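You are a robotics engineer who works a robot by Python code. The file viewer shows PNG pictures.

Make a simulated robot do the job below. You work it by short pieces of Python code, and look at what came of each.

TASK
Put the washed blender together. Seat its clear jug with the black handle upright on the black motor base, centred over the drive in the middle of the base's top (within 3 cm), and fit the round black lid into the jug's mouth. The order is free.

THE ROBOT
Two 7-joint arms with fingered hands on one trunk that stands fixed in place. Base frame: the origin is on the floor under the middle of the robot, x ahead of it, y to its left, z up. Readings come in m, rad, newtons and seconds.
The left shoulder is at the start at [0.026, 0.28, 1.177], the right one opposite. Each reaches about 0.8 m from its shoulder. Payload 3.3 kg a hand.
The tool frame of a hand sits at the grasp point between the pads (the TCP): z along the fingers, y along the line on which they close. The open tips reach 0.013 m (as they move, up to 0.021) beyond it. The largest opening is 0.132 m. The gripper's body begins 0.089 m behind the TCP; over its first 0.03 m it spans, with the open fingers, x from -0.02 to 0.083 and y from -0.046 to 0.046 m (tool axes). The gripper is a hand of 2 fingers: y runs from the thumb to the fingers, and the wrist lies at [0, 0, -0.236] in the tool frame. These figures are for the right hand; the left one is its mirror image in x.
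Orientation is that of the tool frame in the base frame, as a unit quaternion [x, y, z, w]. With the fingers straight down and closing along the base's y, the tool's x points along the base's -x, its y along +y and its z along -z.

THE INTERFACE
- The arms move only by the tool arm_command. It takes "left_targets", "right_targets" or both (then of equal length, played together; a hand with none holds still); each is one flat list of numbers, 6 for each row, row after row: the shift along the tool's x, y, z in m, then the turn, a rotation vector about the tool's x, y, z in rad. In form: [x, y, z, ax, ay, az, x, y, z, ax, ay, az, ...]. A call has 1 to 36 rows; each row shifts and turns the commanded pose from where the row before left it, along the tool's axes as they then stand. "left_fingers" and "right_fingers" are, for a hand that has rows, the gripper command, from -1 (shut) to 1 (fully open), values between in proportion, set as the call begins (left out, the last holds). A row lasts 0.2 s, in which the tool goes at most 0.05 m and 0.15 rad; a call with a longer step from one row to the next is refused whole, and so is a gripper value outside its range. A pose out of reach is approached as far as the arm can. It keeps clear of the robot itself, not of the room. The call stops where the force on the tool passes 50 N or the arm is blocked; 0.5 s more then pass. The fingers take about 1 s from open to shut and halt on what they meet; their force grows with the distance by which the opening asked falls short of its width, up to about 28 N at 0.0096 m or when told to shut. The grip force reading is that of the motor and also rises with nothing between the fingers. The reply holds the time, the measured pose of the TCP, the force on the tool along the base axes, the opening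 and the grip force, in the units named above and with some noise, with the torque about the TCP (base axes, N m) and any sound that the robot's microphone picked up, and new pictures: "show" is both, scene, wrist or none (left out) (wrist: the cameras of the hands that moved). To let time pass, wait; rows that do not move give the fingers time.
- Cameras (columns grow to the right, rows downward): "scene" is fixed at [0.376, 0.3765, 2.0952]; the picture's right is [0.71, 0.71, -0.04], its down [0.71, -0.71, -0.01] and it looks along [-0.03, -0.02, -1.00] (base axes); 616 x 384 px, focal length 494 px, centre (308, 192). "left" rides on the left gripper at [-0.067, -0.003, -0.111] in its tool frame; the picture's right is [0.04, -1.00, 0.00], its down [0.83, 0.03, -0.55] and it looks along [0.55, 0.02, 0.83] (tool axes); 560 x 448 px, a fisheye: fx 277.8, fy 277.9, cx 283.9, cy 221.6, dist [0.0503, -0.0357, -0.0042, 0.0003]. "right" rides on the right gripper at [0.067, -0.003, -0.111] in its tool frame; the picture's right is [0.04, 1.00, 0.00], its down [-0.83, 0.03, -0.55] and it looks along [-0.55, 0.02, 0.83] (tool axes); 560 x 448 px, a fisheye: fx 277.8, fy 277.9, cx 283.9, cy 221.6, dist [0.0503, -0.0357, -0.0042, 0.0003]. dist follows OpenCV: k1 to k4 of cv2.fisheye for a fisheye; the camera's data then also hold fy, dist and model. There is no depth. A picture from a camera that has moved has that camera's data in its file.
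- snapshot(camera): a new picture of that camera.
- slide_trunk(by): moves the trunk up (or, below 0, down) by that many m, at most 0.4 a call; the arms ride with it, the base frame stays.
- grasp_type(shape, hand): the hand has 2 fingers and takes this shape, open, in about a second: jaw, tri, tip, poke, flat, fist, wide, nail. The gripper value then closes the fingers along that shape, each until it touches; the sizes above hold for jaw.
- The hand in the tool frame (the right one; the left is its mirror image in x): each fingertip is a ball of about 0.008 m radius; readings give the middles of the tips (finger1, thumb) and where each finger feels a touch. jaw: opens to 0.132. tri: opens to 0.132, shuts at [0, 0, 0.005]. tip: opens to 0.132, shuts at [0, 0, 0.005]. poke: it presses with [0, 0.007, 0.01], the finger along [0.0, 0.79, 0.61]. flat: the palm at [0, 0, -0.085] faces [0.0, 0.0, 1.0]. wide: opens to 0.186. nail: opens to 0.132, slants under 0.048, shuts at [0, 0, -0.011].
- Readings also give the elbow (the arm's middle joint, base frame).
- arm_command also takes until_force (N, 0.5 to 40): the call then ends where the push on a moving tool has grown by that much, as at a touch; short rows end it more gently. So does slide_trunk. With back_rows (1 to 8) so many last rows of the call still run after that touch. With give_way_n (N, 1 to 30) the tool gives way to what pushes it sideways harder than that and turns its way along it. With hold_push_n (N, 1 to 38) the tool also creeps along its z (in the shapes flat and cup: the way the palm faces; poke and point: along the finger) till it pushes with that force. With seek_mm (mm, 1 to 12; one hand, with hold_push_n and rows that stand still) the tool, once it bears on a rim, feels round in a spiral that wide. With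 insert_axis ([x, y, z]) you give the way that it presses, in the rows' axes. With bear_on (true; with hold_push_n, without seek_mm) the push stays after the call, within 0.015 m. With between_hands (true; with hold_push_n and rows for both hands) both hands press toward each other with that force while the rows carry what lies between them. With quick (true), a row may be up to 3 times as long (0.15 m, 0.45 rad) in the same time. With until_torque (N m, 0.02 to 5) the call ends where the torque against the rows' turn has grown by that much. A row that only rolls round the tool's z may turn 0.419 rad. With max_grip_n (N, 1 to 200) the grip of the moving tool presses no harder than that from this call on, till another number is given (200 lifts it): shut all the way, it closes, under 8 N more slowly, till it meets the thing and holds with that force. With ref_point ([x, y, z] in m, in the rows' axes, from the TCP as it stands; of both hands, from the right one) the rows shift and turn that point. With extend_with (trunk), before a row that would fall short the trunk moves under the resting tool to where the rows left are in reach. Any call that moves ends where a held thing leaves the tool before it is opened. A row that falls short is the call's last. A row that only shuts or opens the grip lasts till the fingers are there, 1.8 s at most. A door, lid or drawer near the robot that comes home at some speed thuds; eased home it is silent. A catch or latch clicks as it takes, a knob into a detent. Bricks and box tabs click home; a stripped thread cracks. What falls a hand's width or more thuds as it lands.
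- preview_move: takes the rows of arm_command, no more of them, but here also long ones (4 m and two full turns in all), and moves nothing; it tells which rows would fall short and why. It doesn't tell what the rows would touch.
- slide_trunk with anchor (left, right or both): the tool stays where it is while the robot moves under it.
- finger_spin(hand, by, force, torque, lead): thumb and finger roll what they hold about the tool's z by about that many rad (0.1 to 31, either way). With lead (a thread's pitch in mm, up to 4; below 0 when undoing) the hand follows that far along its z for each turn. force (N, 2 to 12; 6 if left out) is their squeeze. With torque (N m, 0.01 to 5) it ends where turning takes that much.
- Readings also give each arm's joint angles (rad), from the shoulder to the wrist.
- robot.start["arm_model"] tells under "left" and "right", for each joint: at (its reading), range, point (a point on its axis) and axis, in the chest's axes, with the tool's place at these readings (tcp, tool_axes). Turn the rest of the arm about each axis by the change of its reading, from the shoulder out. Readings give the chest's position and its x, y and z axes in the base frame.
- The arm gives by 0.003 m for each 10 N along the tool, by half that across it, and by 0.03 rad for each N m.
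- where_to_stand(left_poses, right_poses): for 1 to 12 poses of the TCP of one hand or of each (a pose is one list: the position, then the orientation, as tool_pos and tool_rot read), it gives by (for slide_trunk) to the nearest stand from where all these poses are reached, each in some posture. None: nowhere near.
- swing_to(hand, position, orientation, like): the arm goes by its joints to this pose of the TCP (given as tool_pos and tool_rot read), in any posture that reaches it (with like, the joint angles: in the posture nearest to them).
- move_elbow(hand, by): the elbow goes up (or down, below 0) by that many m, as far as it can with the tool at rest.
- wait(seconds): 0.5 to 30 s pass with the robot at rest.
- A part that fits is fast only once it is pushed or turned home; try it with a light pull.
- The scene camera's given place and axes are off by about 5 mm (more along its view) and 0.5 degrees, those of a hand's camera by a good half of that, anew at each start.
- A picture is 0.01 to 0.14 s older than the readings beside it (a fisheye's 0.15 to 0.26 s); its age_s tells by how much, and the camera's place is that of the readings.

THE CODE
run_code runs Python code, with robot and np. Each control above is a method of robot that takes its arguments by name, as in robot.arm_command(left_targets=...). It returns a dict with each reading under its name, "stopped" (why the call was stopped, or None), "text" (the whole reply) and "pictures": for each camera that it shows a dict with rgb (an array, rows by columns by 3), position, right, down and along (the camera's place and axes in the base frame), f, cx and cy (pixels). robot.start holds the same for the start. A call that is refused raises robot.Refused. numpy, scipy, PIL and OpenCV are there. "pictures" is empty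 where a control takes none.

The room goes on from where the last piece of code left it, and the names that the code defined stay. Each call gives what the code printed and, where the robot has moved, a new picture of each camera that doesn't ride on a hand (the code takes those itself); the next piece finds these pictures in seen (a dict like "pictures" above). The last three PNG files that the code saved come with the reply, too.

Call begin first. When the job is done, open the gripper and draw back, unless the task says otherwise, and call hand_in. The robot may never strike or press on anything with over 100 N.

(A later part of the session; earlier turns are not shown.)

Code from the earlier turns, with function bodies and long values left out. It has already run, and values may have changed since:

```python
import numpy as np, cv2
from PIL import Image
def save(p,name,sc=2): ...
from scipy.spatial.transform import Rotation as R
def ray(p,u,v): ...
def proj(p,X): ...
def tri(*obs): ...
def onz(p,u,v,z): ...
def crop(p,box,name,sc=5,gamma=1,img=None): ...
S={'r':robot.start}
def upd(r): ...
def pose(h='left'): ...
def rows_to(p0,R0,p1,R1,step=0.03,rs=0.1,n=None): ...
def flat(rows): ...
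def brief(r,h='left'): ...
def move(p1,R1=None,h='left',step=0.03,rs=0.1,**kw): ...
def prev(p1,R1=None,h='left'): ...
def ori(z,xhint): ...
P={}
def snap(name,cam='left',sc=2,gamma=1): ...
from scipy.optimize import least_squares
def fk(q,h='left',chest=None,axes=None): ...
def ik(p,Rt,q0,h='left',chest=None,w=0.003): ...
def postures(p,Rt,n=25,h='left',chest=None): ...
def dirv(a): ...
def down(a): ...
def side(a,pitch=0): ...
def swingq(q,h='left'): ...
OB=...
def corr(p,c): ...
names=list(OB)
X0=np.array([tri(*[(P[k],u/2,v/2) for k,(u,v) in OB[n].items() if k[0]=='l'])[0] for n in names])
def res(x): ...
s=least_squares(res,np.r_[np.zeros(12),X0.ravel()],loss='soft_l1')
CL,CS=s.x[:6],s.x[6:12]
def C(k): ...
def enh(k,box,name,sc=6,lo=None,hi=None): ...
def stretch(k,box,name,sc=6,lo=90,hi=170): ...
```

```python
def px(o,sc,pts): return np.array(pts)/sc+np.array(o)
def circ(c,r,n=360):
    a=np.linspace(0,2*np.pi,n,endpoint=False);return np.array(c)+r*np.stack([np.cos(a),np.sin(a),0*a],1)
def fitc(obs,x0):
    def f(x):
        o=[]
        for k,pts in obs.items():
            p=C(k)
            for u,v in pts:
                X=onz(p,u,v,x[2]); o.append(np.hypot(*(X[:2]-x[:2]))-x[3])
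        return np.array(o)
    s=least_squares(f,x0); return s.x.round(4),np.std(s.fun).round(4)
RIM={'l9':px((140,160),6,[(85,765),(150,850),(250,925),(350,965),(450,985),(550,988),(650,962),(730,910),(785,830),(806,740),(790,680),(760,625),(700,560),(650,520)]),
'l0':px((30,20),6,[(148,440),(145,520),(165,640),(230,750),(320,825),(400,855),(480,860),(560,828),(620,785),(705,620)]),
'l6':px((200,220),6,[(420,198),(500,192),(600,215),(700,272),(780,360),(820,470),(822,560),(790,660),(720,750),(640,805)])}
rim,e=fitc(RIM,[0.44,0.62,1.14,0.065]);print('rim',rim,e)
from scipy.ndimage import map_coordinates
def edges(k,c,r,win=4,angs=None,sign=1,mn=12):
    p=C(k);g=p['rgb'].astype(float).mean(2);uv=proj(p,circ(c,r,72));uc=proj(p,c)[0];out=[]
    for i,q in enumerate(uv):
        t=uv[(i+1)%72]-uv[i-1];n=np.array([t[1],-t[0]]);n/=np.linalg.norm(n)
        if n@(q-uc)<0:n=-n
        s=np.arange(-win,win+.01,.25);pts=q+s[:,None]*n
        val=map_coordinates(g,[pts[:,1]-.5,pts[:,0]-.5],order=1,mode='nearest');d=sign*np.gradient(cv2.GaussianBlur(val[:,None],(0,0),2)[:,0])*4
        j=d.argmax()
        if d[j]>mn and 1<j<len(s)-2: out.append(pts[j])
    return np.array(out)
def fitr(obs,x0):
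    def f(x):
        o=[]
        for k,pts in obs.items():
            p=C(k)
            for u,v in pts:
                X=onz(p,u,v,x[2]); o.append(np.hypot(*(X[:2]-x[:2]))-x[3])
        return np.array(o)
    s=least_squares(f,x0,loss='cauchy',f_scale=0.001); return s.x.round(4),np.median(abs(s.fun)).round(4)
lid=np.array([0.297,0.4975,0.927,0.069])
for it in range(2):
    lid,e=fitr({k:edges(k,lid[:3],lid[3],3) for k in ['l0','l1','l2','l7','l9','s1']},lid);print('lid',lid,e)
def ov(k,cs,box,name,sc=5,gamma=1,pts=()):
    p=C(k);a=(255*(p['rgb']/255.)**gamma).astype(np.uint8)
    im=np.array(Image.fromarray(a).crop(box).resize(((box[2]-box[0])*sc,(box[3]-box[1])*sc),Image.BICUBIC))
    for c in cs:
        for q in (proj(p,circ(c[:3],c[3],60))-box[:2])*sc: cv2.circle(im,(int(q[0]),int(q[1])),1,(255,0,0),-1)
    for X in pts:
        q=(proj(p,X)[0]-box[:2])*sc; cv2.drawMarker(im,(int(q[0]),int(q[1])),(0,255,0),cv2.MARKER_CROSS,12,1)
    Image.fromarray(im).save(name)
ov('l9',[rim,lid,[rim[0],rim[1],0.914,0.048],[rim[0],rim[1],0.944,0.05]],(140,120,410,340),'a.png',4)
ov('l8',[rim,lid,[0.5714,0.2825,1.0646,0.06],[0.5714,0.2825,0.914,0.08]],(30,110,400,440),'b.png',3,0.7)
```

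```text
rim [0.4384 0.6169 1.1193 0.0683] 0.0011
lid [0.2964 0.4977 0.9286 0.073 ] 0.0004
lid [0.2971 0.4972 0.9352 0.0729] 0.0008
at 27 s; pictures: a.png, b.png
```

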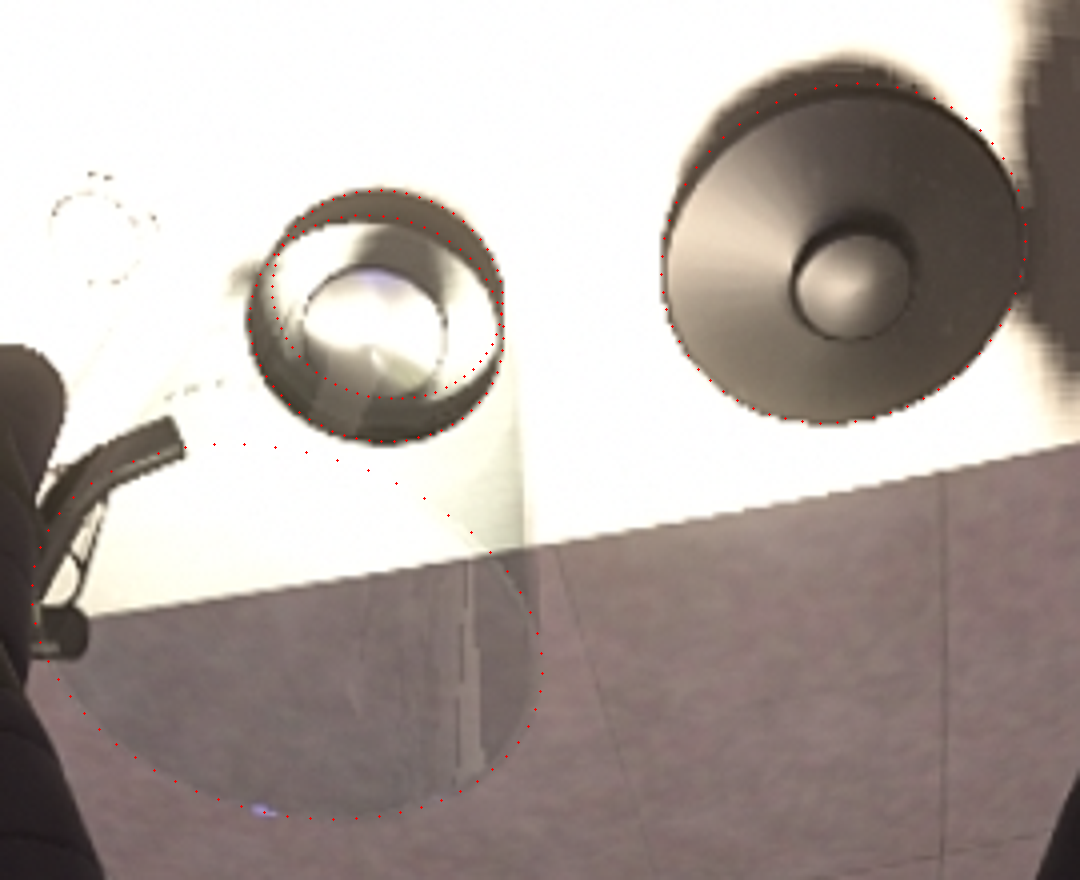

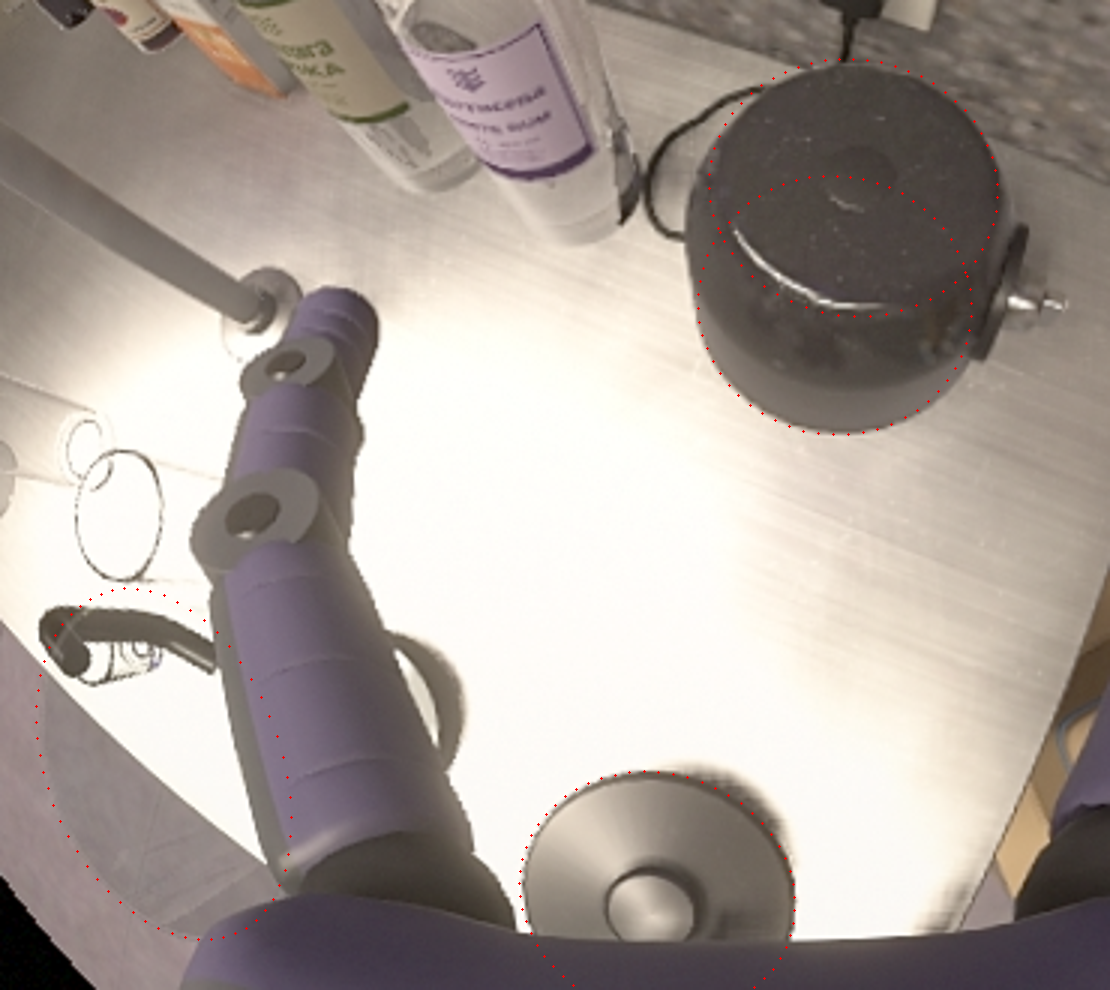

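```python
move([0.385,0.40,1.15],down(140),step=0.03,rs=0.1)
move([0.385,0.40,0.98],down(140),step=0.025,rs=0.1)
p=snap('l10',gamma=0.8)
```

```text
t 28.7 stop None pos [0.3845, 0.3994, 1.149] rot [0.344, 0.939, 0.004, 0.0] F [0.6, 0.1, 0.3] T [0.0, 0.03, 0.01] w 0.1317 g 0.2 elb [0.3001, 0.2341, 1.5472] J [1.902, -0.239, 2.142, 1.747, 1.031, 0.23, -2.182] chest [0.0022, -0.0004, 1.4679]
t 30.4 stop None pos [0.3838, 0.4015, 0.9815] rot [0.34, 0.94, -0.003, 0.0] F [0.0, -1.0, 0.4] T [-0.02, 0.01, -0.02] w 0.1317 g 0.1 elb [0.3075, 0.2658, 1.4177] J [1.466, -0.119, 2.265, 1.363, 0.862, 0.03, -1.986] chest [0.0032, 0.0007, 1.4668]
at 31 s; pictures: scene, l10.png
```

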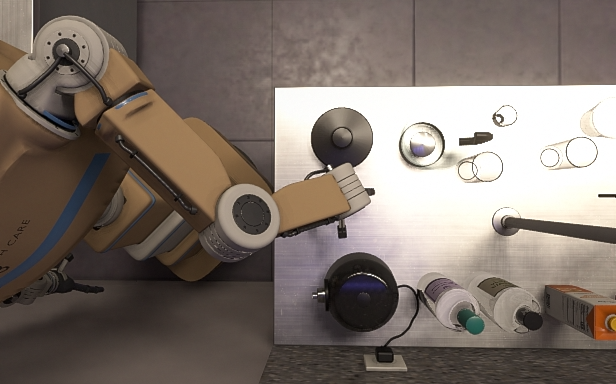

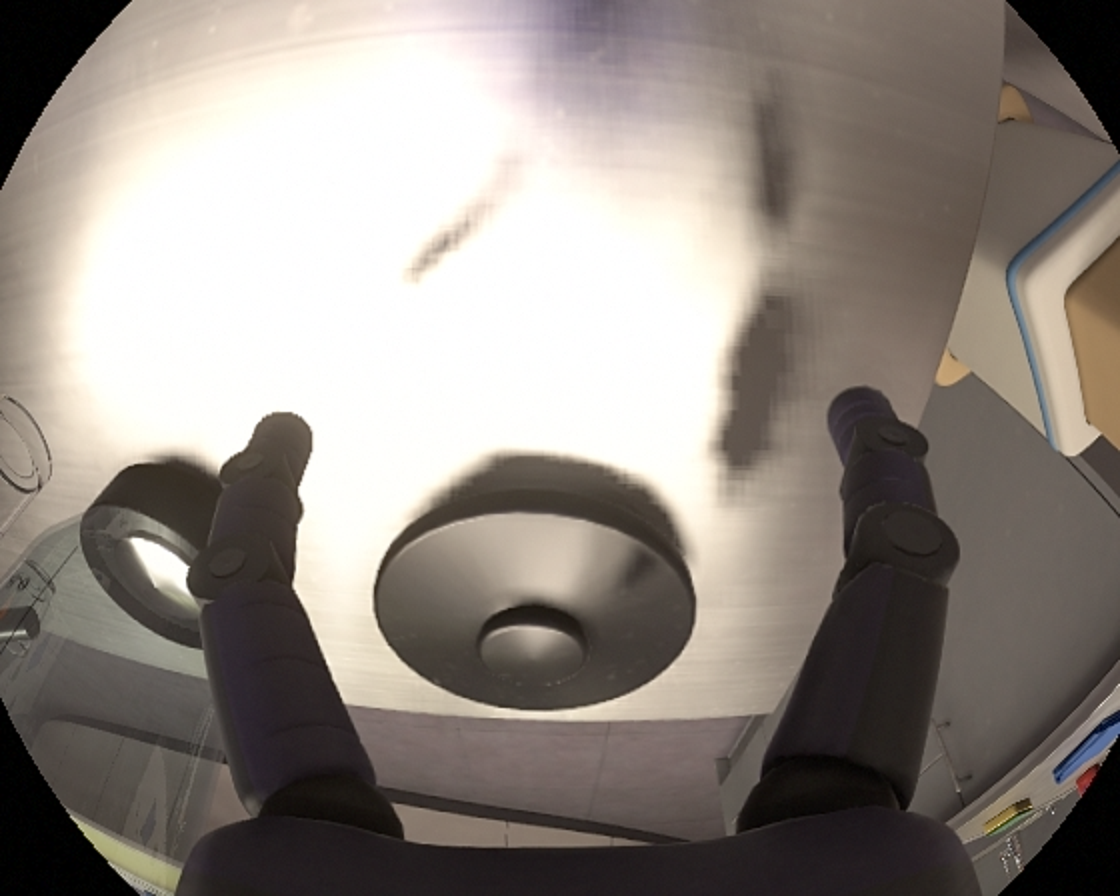

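```python
crop(P['l10'],(180,215,360,365),'a.png',6,0.6)
crop(P['l9'],(295,125,405,235),'b.png',8,0.6)
crop(P['l7'],(230,228,330,324),'c.png',8,0.6)
```

```text
at 31 s; pictures: a.png, b.png, c.png
```

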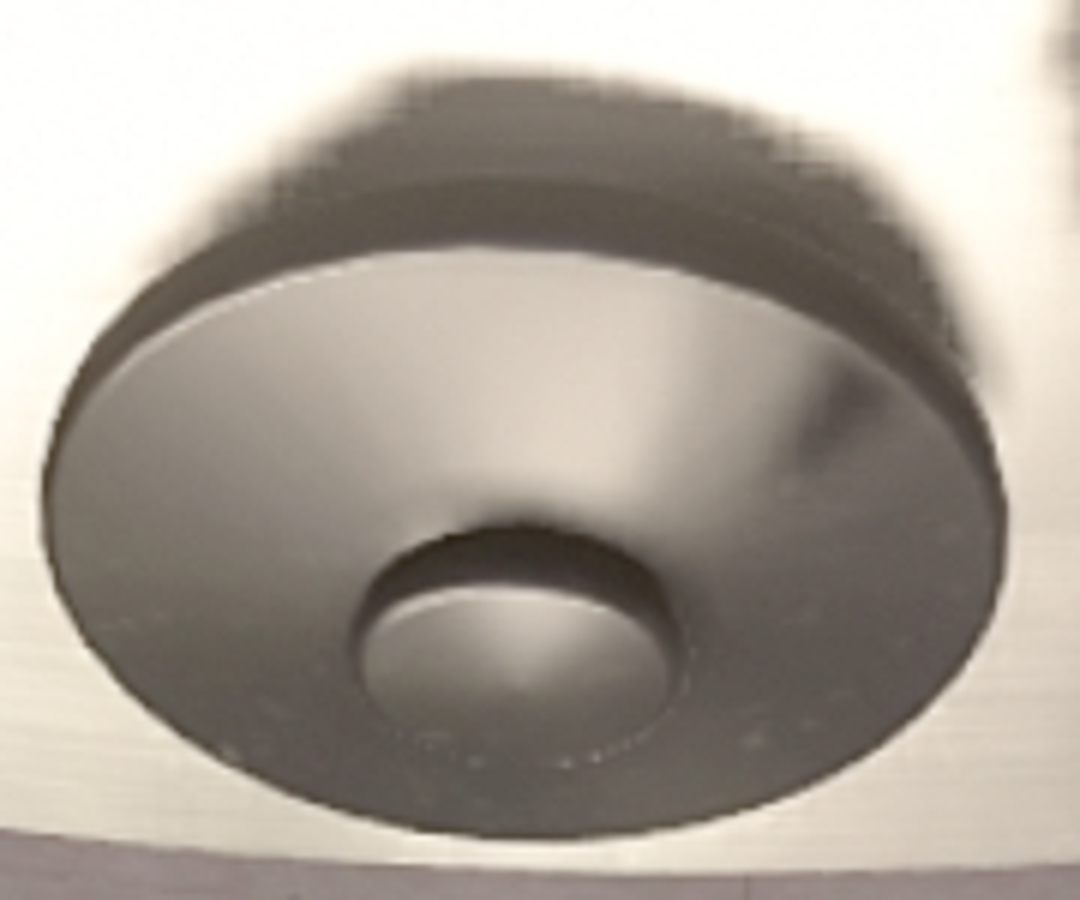

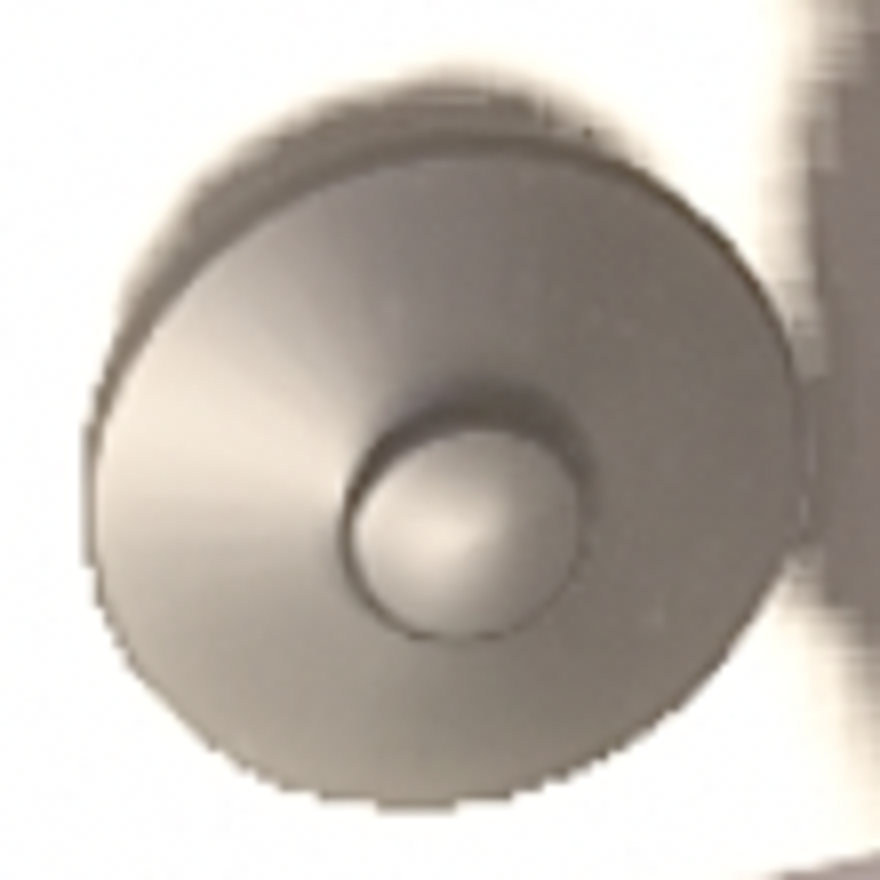

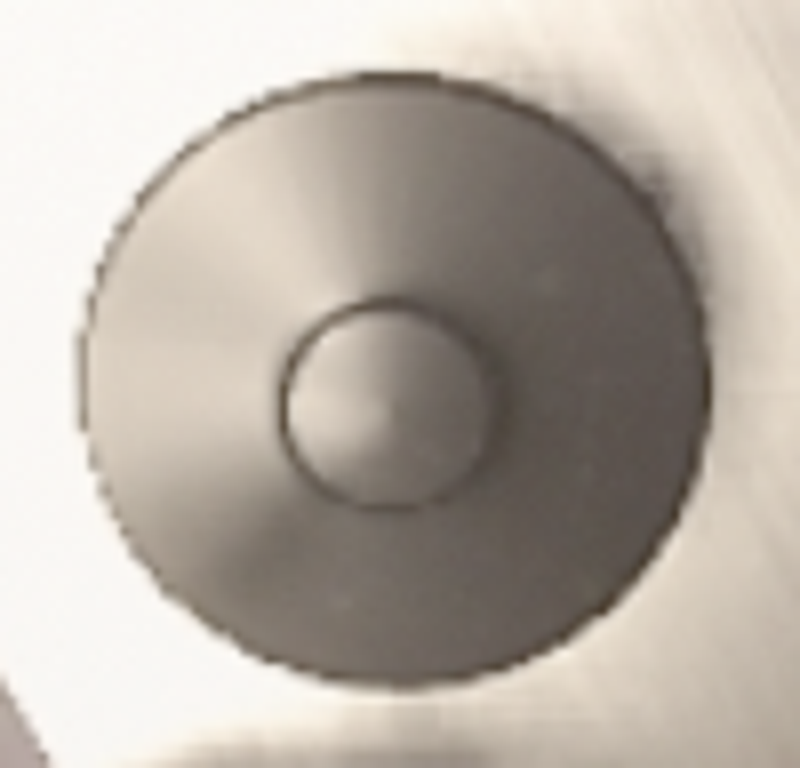

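```python
o10=(180,215)
top={'l10':px(o10,6,[(50,500),(90,405),(200,312),(350,260),(500,245),(650,260),(800,318),(920,400),(995,510),(960,660),(850,750),(700,815),(540,838),(400,828),(250,775),(130,690),(65,590)]),
 'l9':px((295,125),8,[(95,490),(130,360),(240,230),(400,158),(520,152),(650,195),(750,280),(798,400),(760,600),(640,735),(430,808),(250,770),(130,660)]),
 'l7':px((230,228),8,[(88,380),(160,185),(390,84),(600,150),(703,380),(620,600),(400,685),(170,590)])}
print('lid top edge',fitc(top,[0.297,0.497,0.94,0.072]))
kt={'l10':px(o10,6,[(362,670),(400,610),(500,583),(600,602),(672,670),(645,735),(560,768),(478,765),(400,735)]),
 'l9':px((295,125),8,[(353,540),(400,455),(485,428),(560,465),(582,525),(540,610),(455,638),(385,612)]),
 'l7':px((230,228),8,[(288,410),(320,335),(390,308),(465,340),(495,410),(465,480),(395,508),(318,478)])}
print('knob top edge',fitc(kt,[0.297,0.497,0.955,0.022]))
def ring(k,pts,c,r):
    p=C(k);out=[]
    for u,v in pts:
        zs=np.arange(0.90,1.0,0.0002);d=[abs(np.hypot(*(onz(p,u,v,z)[:2]-c))-r) for z in zs]
        out.append(round(zs[int(np.argmin(d))],4))
    return out
c=np.array(fitc(top,[0.297,0.497,0.94,0.072])[0][:2])
p=C('l10')
for nm,q,r_ in [('knob foot',(515,522),0.024),('flange bottom',(500,178),0.073),('flange top',(500,245),0.072)]:
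    o,d=ray(p,*px(o10,6,q)); t=(np.linalg.norm(o[:2]-c)-r_)/np.linalg.norm(d[:2]); print(nm,(o+t*d).round(4))
print(tri((C('l10'),*px(o10,6,(520,685))),(C('l9'),*px((295,125),8,(462,545))),(C('l7'),*px((230,228),8,(388,415)))))
```

```text
lid top edge (array([0.2954, 0.4985, 0.9343, 0.0706]), np.float64(0.0011))
knob top edge (array([0.2959, 0.4983, 0.9495, 0.0226]), np.float64(0.001))
knob foot [0.3119 0.4811 0.9389]
flange bottom [0.3487 0.4483 0.9253]
flange top [0.3475 0.4486 0.937 ]
(array([0.2947, 0.4994, 0.9486]), [0.002, 0.0028, 0.0012])
at 31 s; pictures: none, as the robot has not moved
```

```python
RD=down(140)
move([0.375,0.41,1.04],RD,step=0.025,left_fingers=0.2)
move([0.2958,0.4983,1.02],RD,step=0.025)
p=snap('l11',gamma=0.7)
print(S['r']['left_fingertips'])
p0,R0=pose()
rows=rows_to(p0,R0,np.array([0.2958,0.4983,1.22]),RD,0.04)+rows_to(np.array([0.2958,0.4983,1.22]),RD,np.array([0.4384,0.6169,1.22]),RD,0.04)+rows_to(np.array([0.4384,0.6169,1.22]),RD,np.array([0.4384,0.6169,1.13]),RD,0.04)
print(robot.preview_move(left_targets=flat(rows))['text'])
```

```text
t 32.0 stop None pos [0.3758, 0.4082, 1.0394] rot [0.343, 0.939, 0.001, -0.002] F [-0.1, -0.1, 0.0] T [0.01, 0.0, 0.05] w 0.0895 g 10.6 elb [0.3119, 0.2531, 1.4598] J [1.597, -0.176, 2.173, 1.566, 0.97, 0.03, -2.093] chest [0.0029, 0.0004, 1.4667]
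t 33.8 stop None pos [0.2964, 0.4988, 1.0214] rot [0.343, 0.939, 0.0, -0.002] F [0.6, -0.3, 0.3] T [-0.02, 0.01, 0.01] w 0.0799 g 0.0 elb [0.3053, 0.3247, 1.4294] J [1.492, 0.075, 2.108, 1.63, 1.042, -0.106, -2.4] chest [0.0024, 0.0005, 1.4672]
[[-0.0001, 0.047, 0.0039], [0.0001, -0.0479, 0.0044]]
left hand would fall short: row 11, 13 (row 11: joint 3 at its end (1 is at the shoulder); short by 0.03 m and 0.0 rad; another posture of the arm reaches the last pose; with extend_with the robot looks for a place from which the rows are in reach)
left fingertips at the last pose, as now bent (base frame): [[0.467, 0.654, 1.125], [0.407, 0.581, 1.124]]
at 34 s; pictures: scene, l11.png
```

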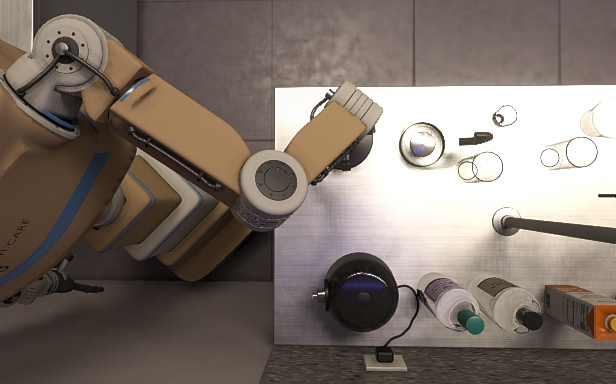

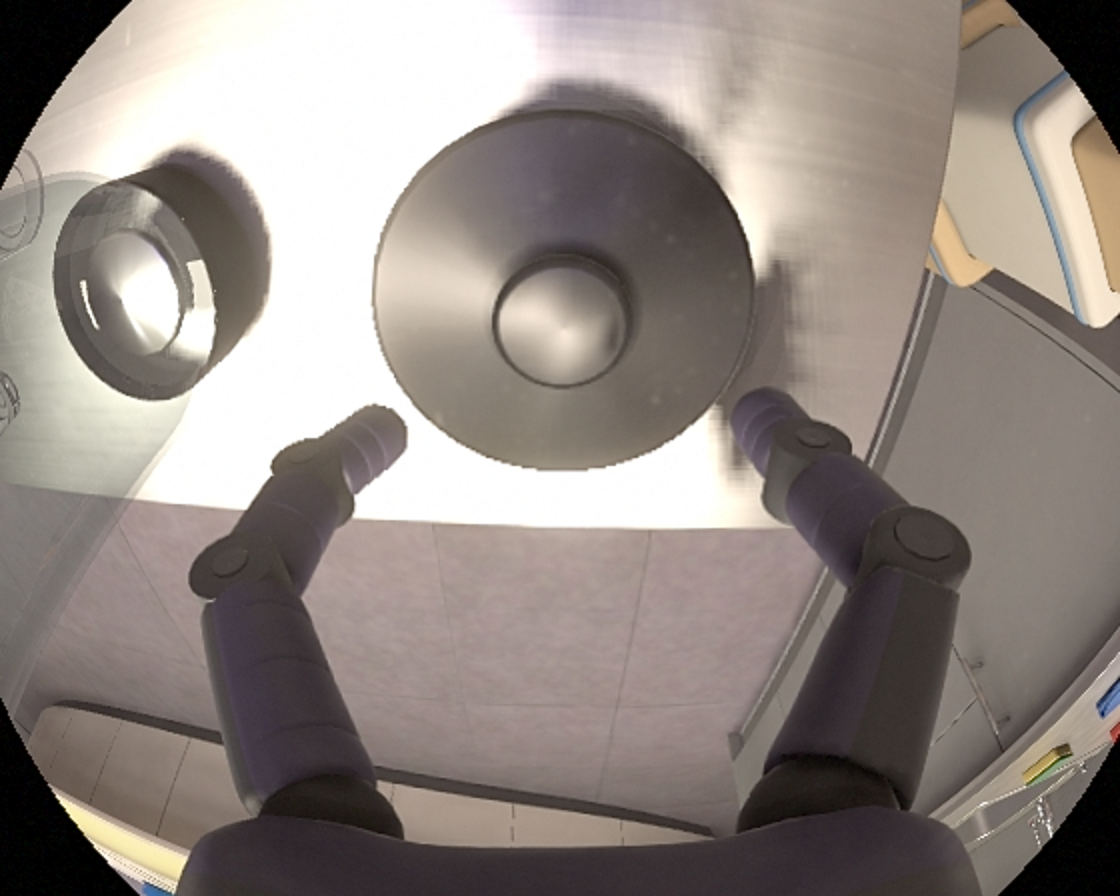

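```python
def chain(wps,step=0.04,rs=0.14):
    p0,R0=pose();rows=[]
    for p1,R1 in wps:
        p1=np.array(p1,float);rr=rows_to(p0,R0,p1,R1,step,rs);rows+=rr;p0,R0=p1,R1
    return rows
def prevc(wps,step=0.04,rs=0.14):
    rows=chain(wps,step,rs);print(len(rows),robot.preview_move(left_targets=flat(rows))['text'].split('\n')[0])
Lp=[0.2958,0.4983];Jp=[0.4384,0.6169]
for nm,Rt in [('d170',down(170)),('d200',down(200)),('s20,75',side(20,75)),('s40,70',side(40,70)),('s10,65',side(10,65))]:
    print(nm);prevc([(Lp+[1.02],Rt),(Lp+[0.95],Rt),(Lp+[1.19],Rt),(Jp+[1.19],Rt),(Jp+[1.13],Rt),(Jp+[1.22],Rt)])
ov('l11',[[0.2954,0.4985,0.9355,0.0715],[0.2959,0.4983,0.9495,0.0226],[0.4384,0.6169,0.914,0.048],[0.4384,0.6169,0.944,0.05]],(10,30,400,250),'a.png',3,0.7)
```

```text
d170
22 left hand would fall short: row 17, 18, 19 (row 17: joint 3 at its end (1 is at the shoulder); short by 0.006 m and 0.0 rad; another posture of the arm reaches the last pose; with extend_with the robot looks for a place from which the rows are in reach)
d200
26 left hand would fall short: row 21, 22, 23 (row 21: joint 3 at its end (1 is at the shoulder); short by 0.005 m and 0.0 rad; another posture of the arm reaches the last pose; with extend_with the robot looks for a place from which the rows are in reach)
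s20,75
26 every row is in reach
s40,70
29 every row is in reach
s10,65
25 every row is in reach
at 34 s; pictures: scene, a.png
```

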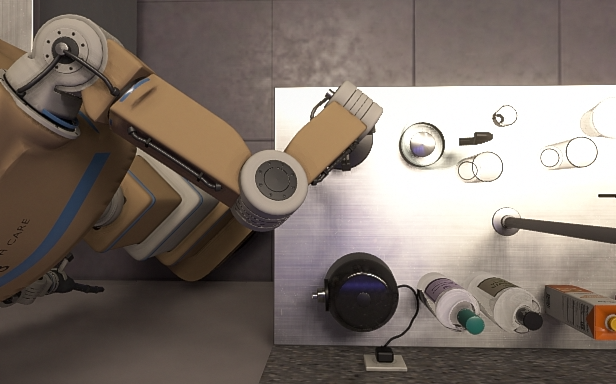

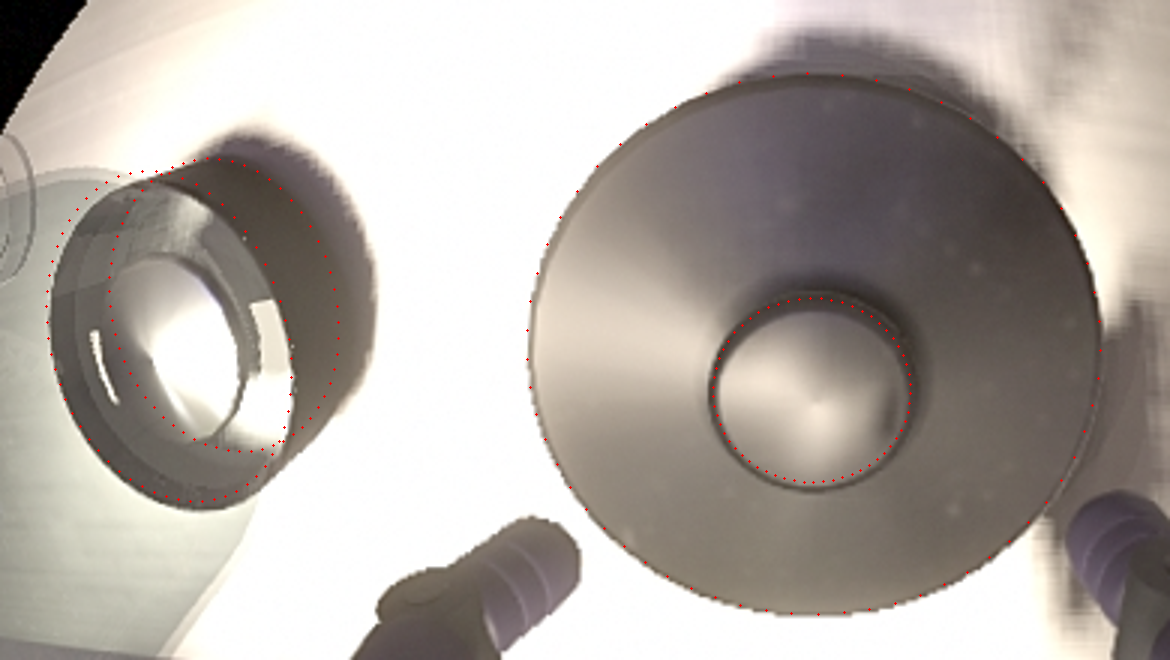

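```python
RL=side(20,72)
move(Lp+[1.12],RD,step=0.03)
move(Lp+[1.19],RL,step=0.03,rs=0.12)
move(Jp+[1.19],RL,step=0.03)
p=snap('l12')
ov('l12',[rim,[0.4384,0.6169,0.914,0.048],[0.4384,0.6169,0.944,0.05]],(130,90,430,390),'a.png',3,1.5)
```

```text
t 35.6 stop None pos [0.2956, 0.4992, 1.1179] rot [0.34, 0.94, -0.002, 0.002] F [-0.8, 0.3, -0.1] T [-0.01, 0.01, -0.02] w 0.0799 g 0.1 elb [0.3087, 0.3124, 1.5019] J [1.723, 0.026, 1.936, 1.843, 1.182, 0.044, -2.545] chest [0.0029, 0.0021, 1.4668]
t 38.1 stop None pos [0.2951, 0.4995, 1.1916] rot [-0.171, 0.972, 0.03, 0.158] F [0.5, -0.2, -0.7] T [-0.03, 0.03, -0.05] w 0.0799 g 0.0 elb [0.2918, 0.3114, 1.5748] J [1.983, 0.01, 1.874, 2.272, 1.178, -0.182, -1.906] chest [0.0021, 0.0015, 1.4665]
t 40.1 stop None pos [0.4379, 0.6152, 1.1895] rot [-0.168, 0.974, 0.027, 0.151] F [0.0, -0.5, 0.8] T [-0.05, 0.02, 0.03] w 0.0799 g 0.0 elb [0.2787, 0.4001, 1.5375] J [1.88, 0.333, 2.002, 1.208, 1.058, 0.166, -1.26] chest [0.0027, 0.0018, 1.465]
at 41 s; pictures: scene, l12.png, a.png
```

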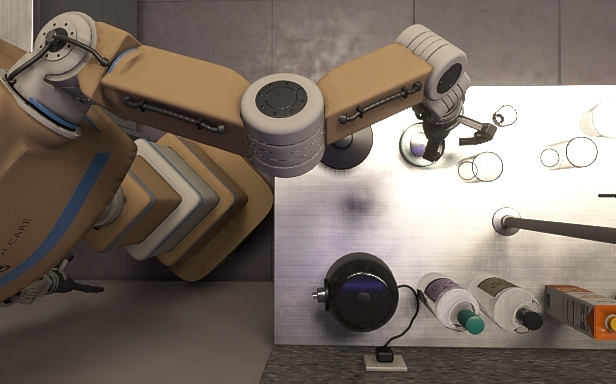

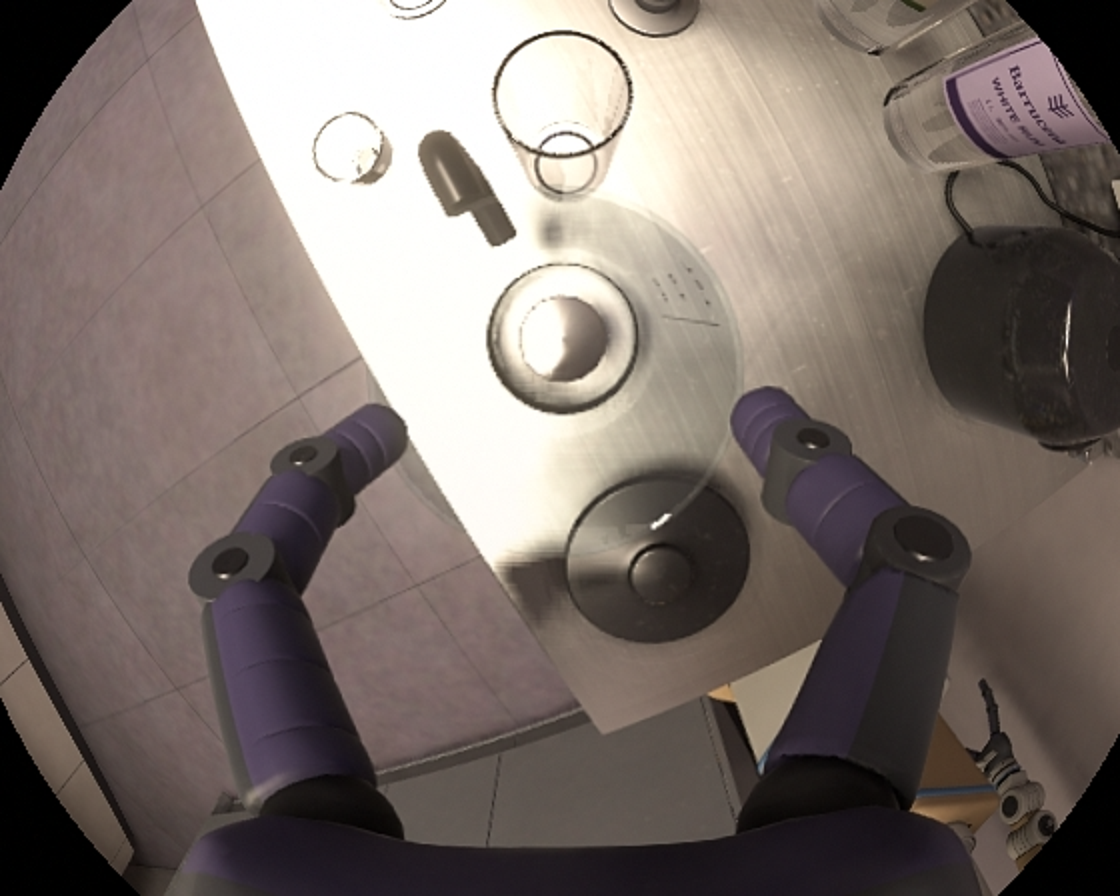

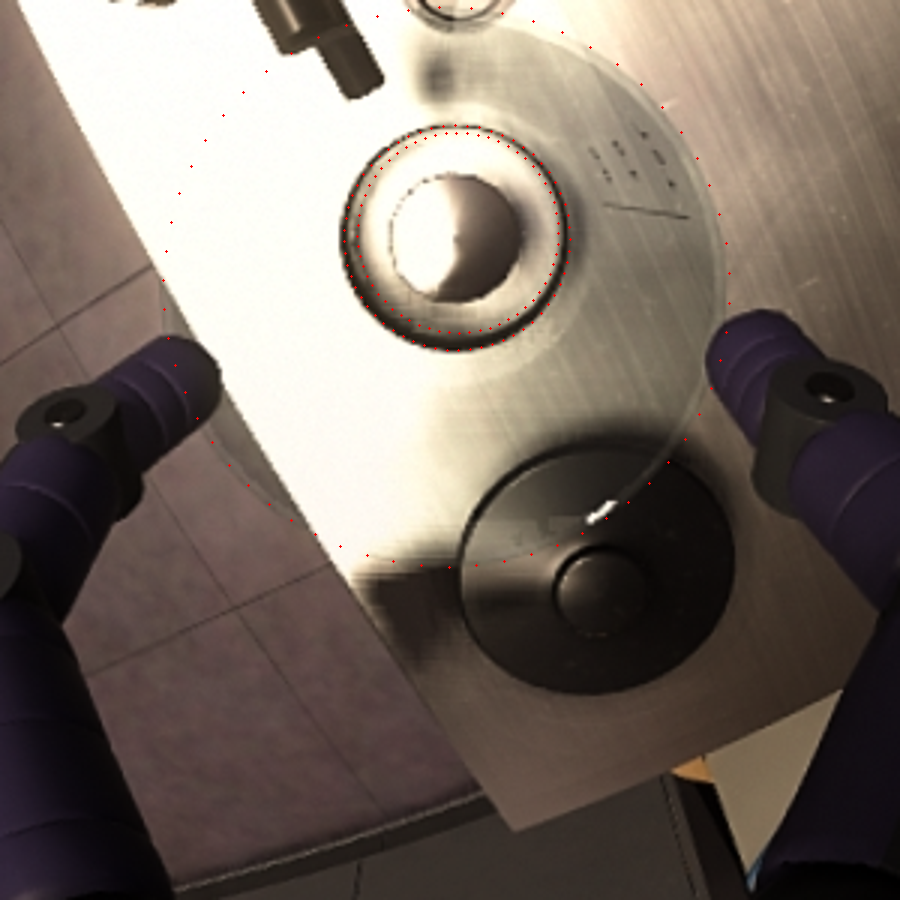

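```python
move(Jp+[1.15],RL,step=0.015)
p=snap('l13',sc=1)
ov('l13',[rim],(130,70,430,370),'a.png',4,1.3)
enh('l13',(130,70,430,370),'b.png',4)
```

```text
t 41.6 stop None pos [0.4388, 0.6176, 1.1486] rot [-0.175, 0.972, 0.027, 0.156] F [-0.5, 0.6, -0.7] T [-0.02, -0.02, -0.01] w 0.0799 g 0.0 elb [0.2803, 0.4074, 1.5107] J [1.784, 0.356, 2.056, 1.176, 1.011, 0.089, -1.246] chest [0.0034, 0.0019, 1.4662]
at 42 s; pictures: scene, l13.png, a.png, b.png
```

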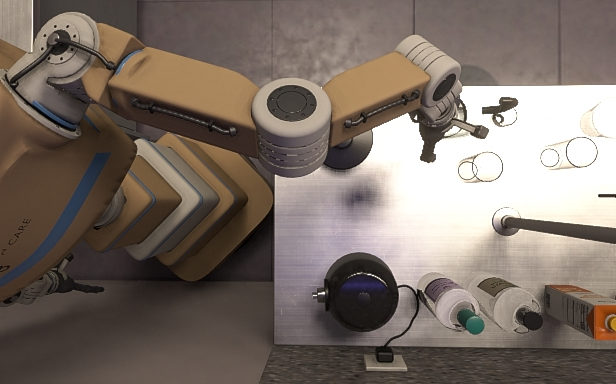

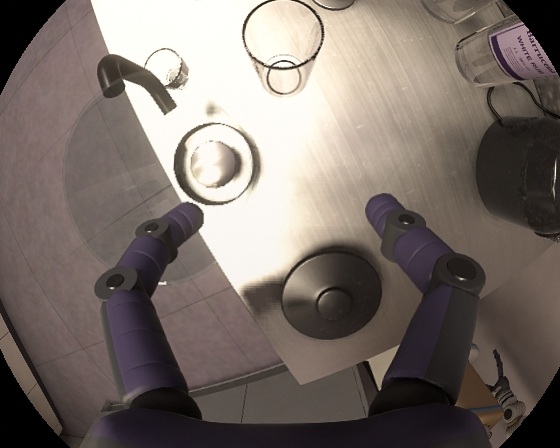

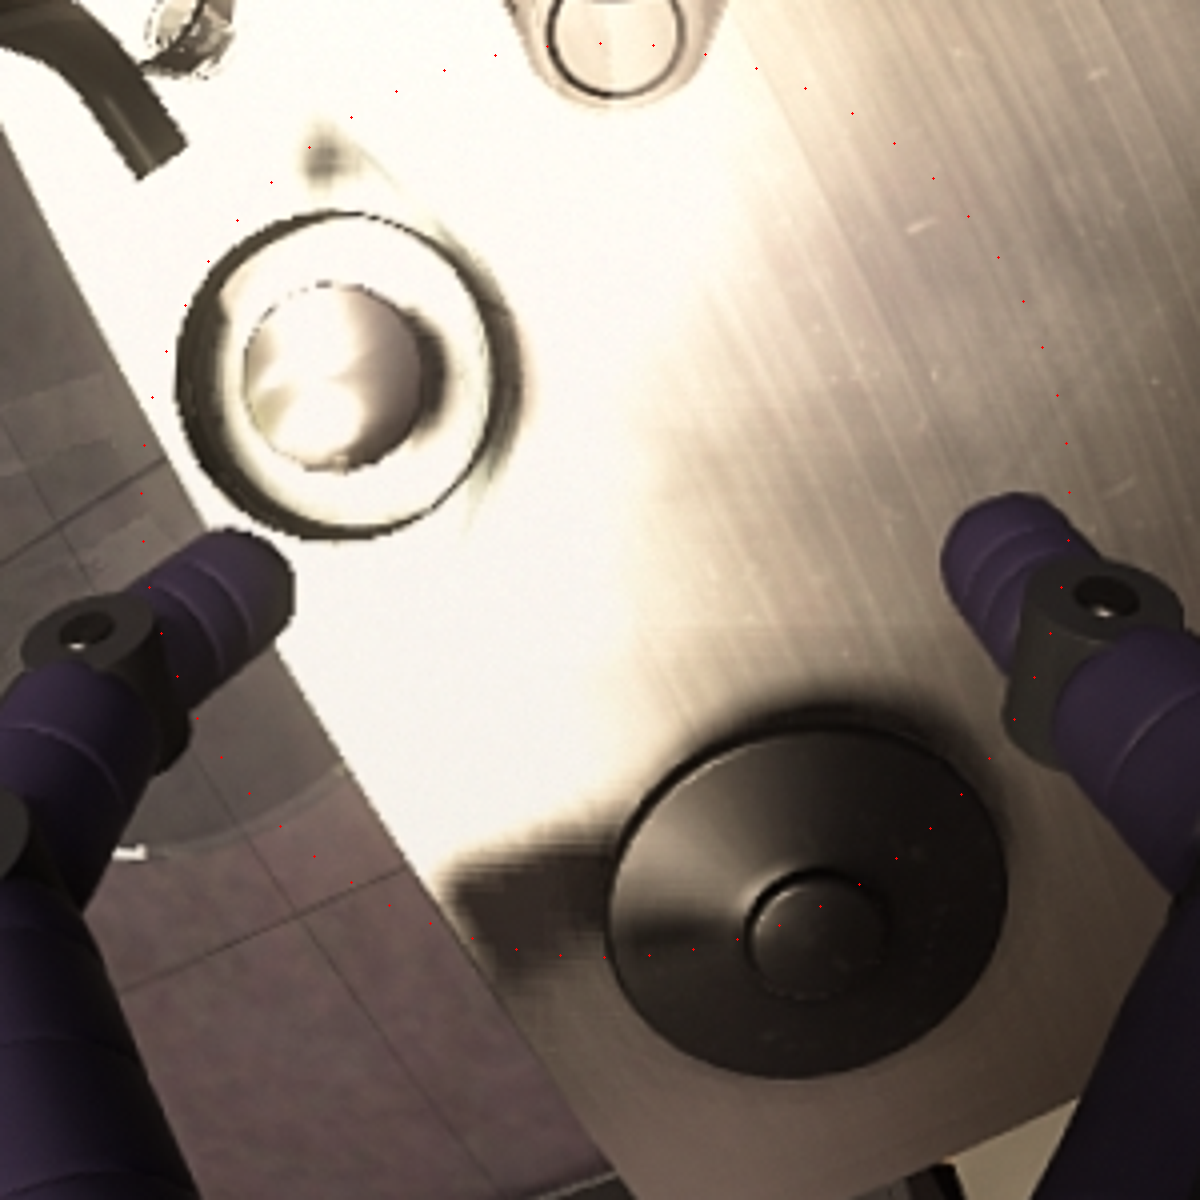

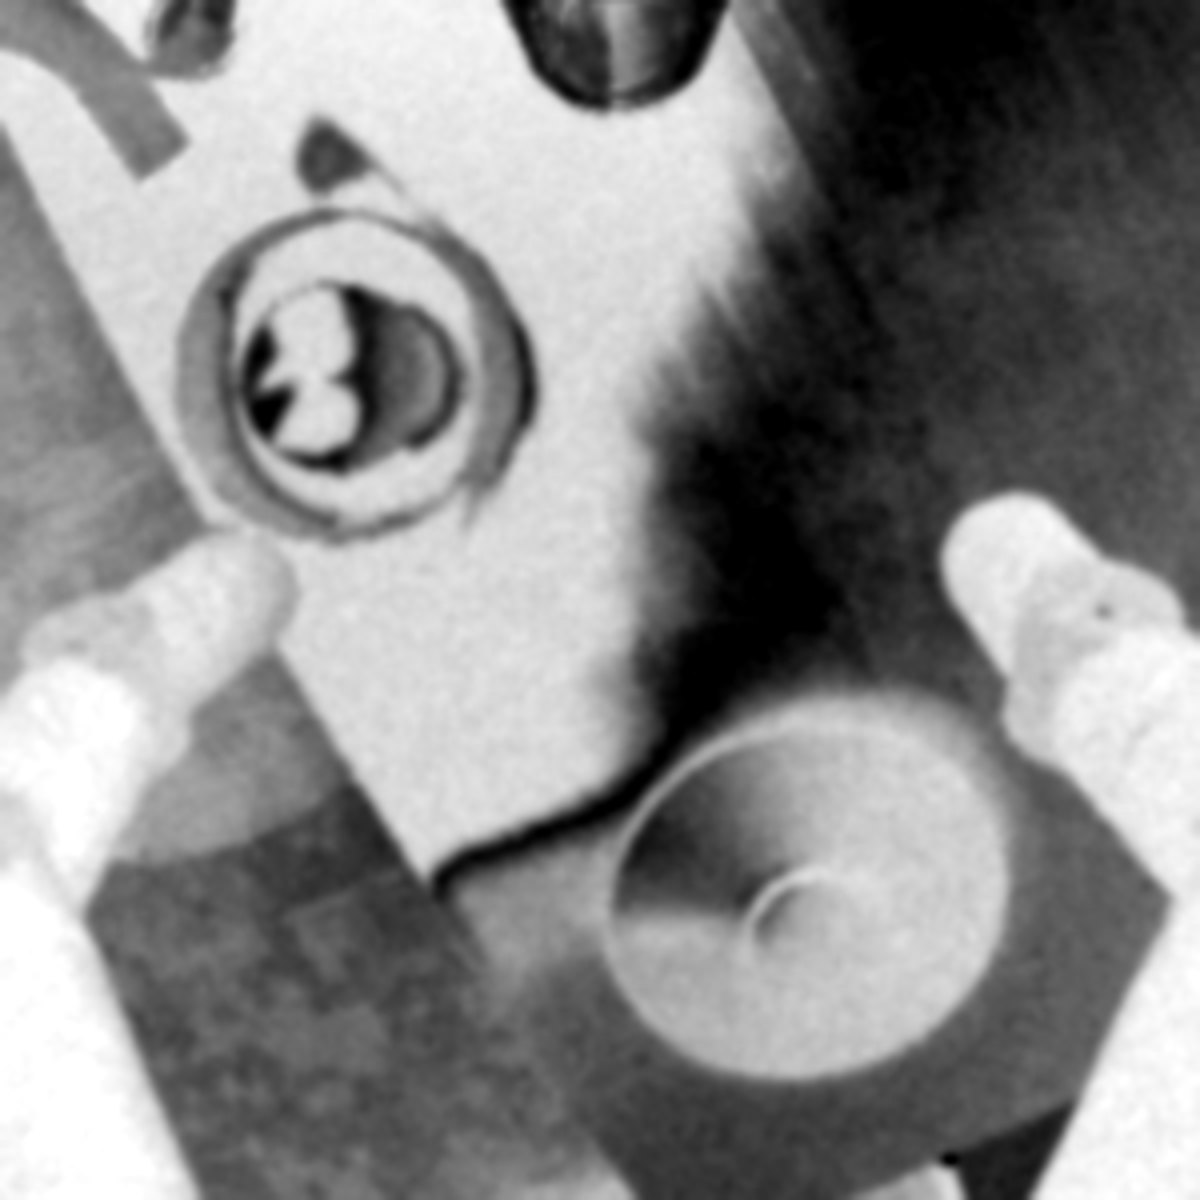

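```python
print(S['r']['text'])
P['s2']=seen['scene']
move(Jp+[1.21],RL,step=0.015)
p=snap('l14')
r=upd(robot.wait(seconds=2)); print(r['text'][-400:])
p=snap('l15',sc=1)
P['s3']=robot.snapshot(camera='scene')['pictures']['scene']
crop(P['s3'],(390,50,560,200),'a.png',6,1.5)
```

```text
clock: 41.6
left_tool_pos: [0.4388, 0.6176, 1.1486]
left_tool_rot: [-0.175, 0.972, 0.027, 0.156]
left_force: [-0.5, 0.6, -0.7]
left_ft_torque: [-0.02, -0.02, -0.01]
left_gripper_width: 0.0799
left_grip_force: 0.0
left_shape: jaw
left_fingertips: [[-0.0001, 0.047, 0.0039], [0.0001, -0.0479, 0.0044]]
left_joint angles: [1.784, 0.356, 2.056, 1.176, 1.011, 0.089, -1.246]
left_elbow: [0.2803, 0.4074, 1.5107]
right_tool_pos: [0.0219, -0.2926, 0.6811]
right_tool_rot: [0.626, 0.779, 0.018, 0.024]
right_force: [-0.7, 0.7, -0.1]
right_ft_torque: [0.02, -0.03, -0.01]
right_gripper_width: 0.1315
right_grip_force: 0.1
right_shape: jaw
right_fingertips: [[0.0001, 0.0739, 0.0052], [0.0002, -0.0744, 0.0042]]
right_joint angles: [-0.323, 0.079, -0.173, 0.625, -0.007, -0.234, -0.024]
right_elbow: [-0.0454, -0.298, 1.1826]
left joints allow a turn about the tool's z of: [2.094, -4.712]
trunk travel left (down, up): [-0.748, 0.013]
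chest position: [0.0034, 0.0019, 1.4662]
chest axes: [[1.0, 0.0, -0.0017], [0.0, 1.0, -0.0013], [0.0017, 0.0013, 1.0]]
t 43.8 stop None pos [0.4379, 0.6178, 1.2103] rot [-0.169, 0.973, 0.03, 0.154] F [-0.2, -0.3, 0.3] T [0.0, -0.01, 0.03] w 0.0799 g 0.0 elb [0.2747, 0.3968, 1.5508] J [1.932, 0.326, 1.977, 1.222, 1.075, 0.199, -1.269] chest [0.0033, 0.0016, 1.4661]
th: 0.1315
right_grip_force: 0.1
right_shape: jaw
right_fingertips: [[0.0001, 0.0739, 0.0052], [0.0002, -0.0744, 0.0042]]
right_joint angles: [-0.323, 0.079, -0.173, 0.627, -0.007, -0.234, -0.024]
right_elbow: [-0.0454, -0.298, 1.1826]
trunk travel left (down, up): [-0.748, 0.013]
chest position: [0.0033, 0.0018, 1.4661]
chest axes: [[1.0, 0.0, -0.0017], [0.0, 1.0, -0.0012], [0.0017, 0.0012, 1.0]]
at 47 s; pictures: scene, l14.png, l15.png, a.png
```

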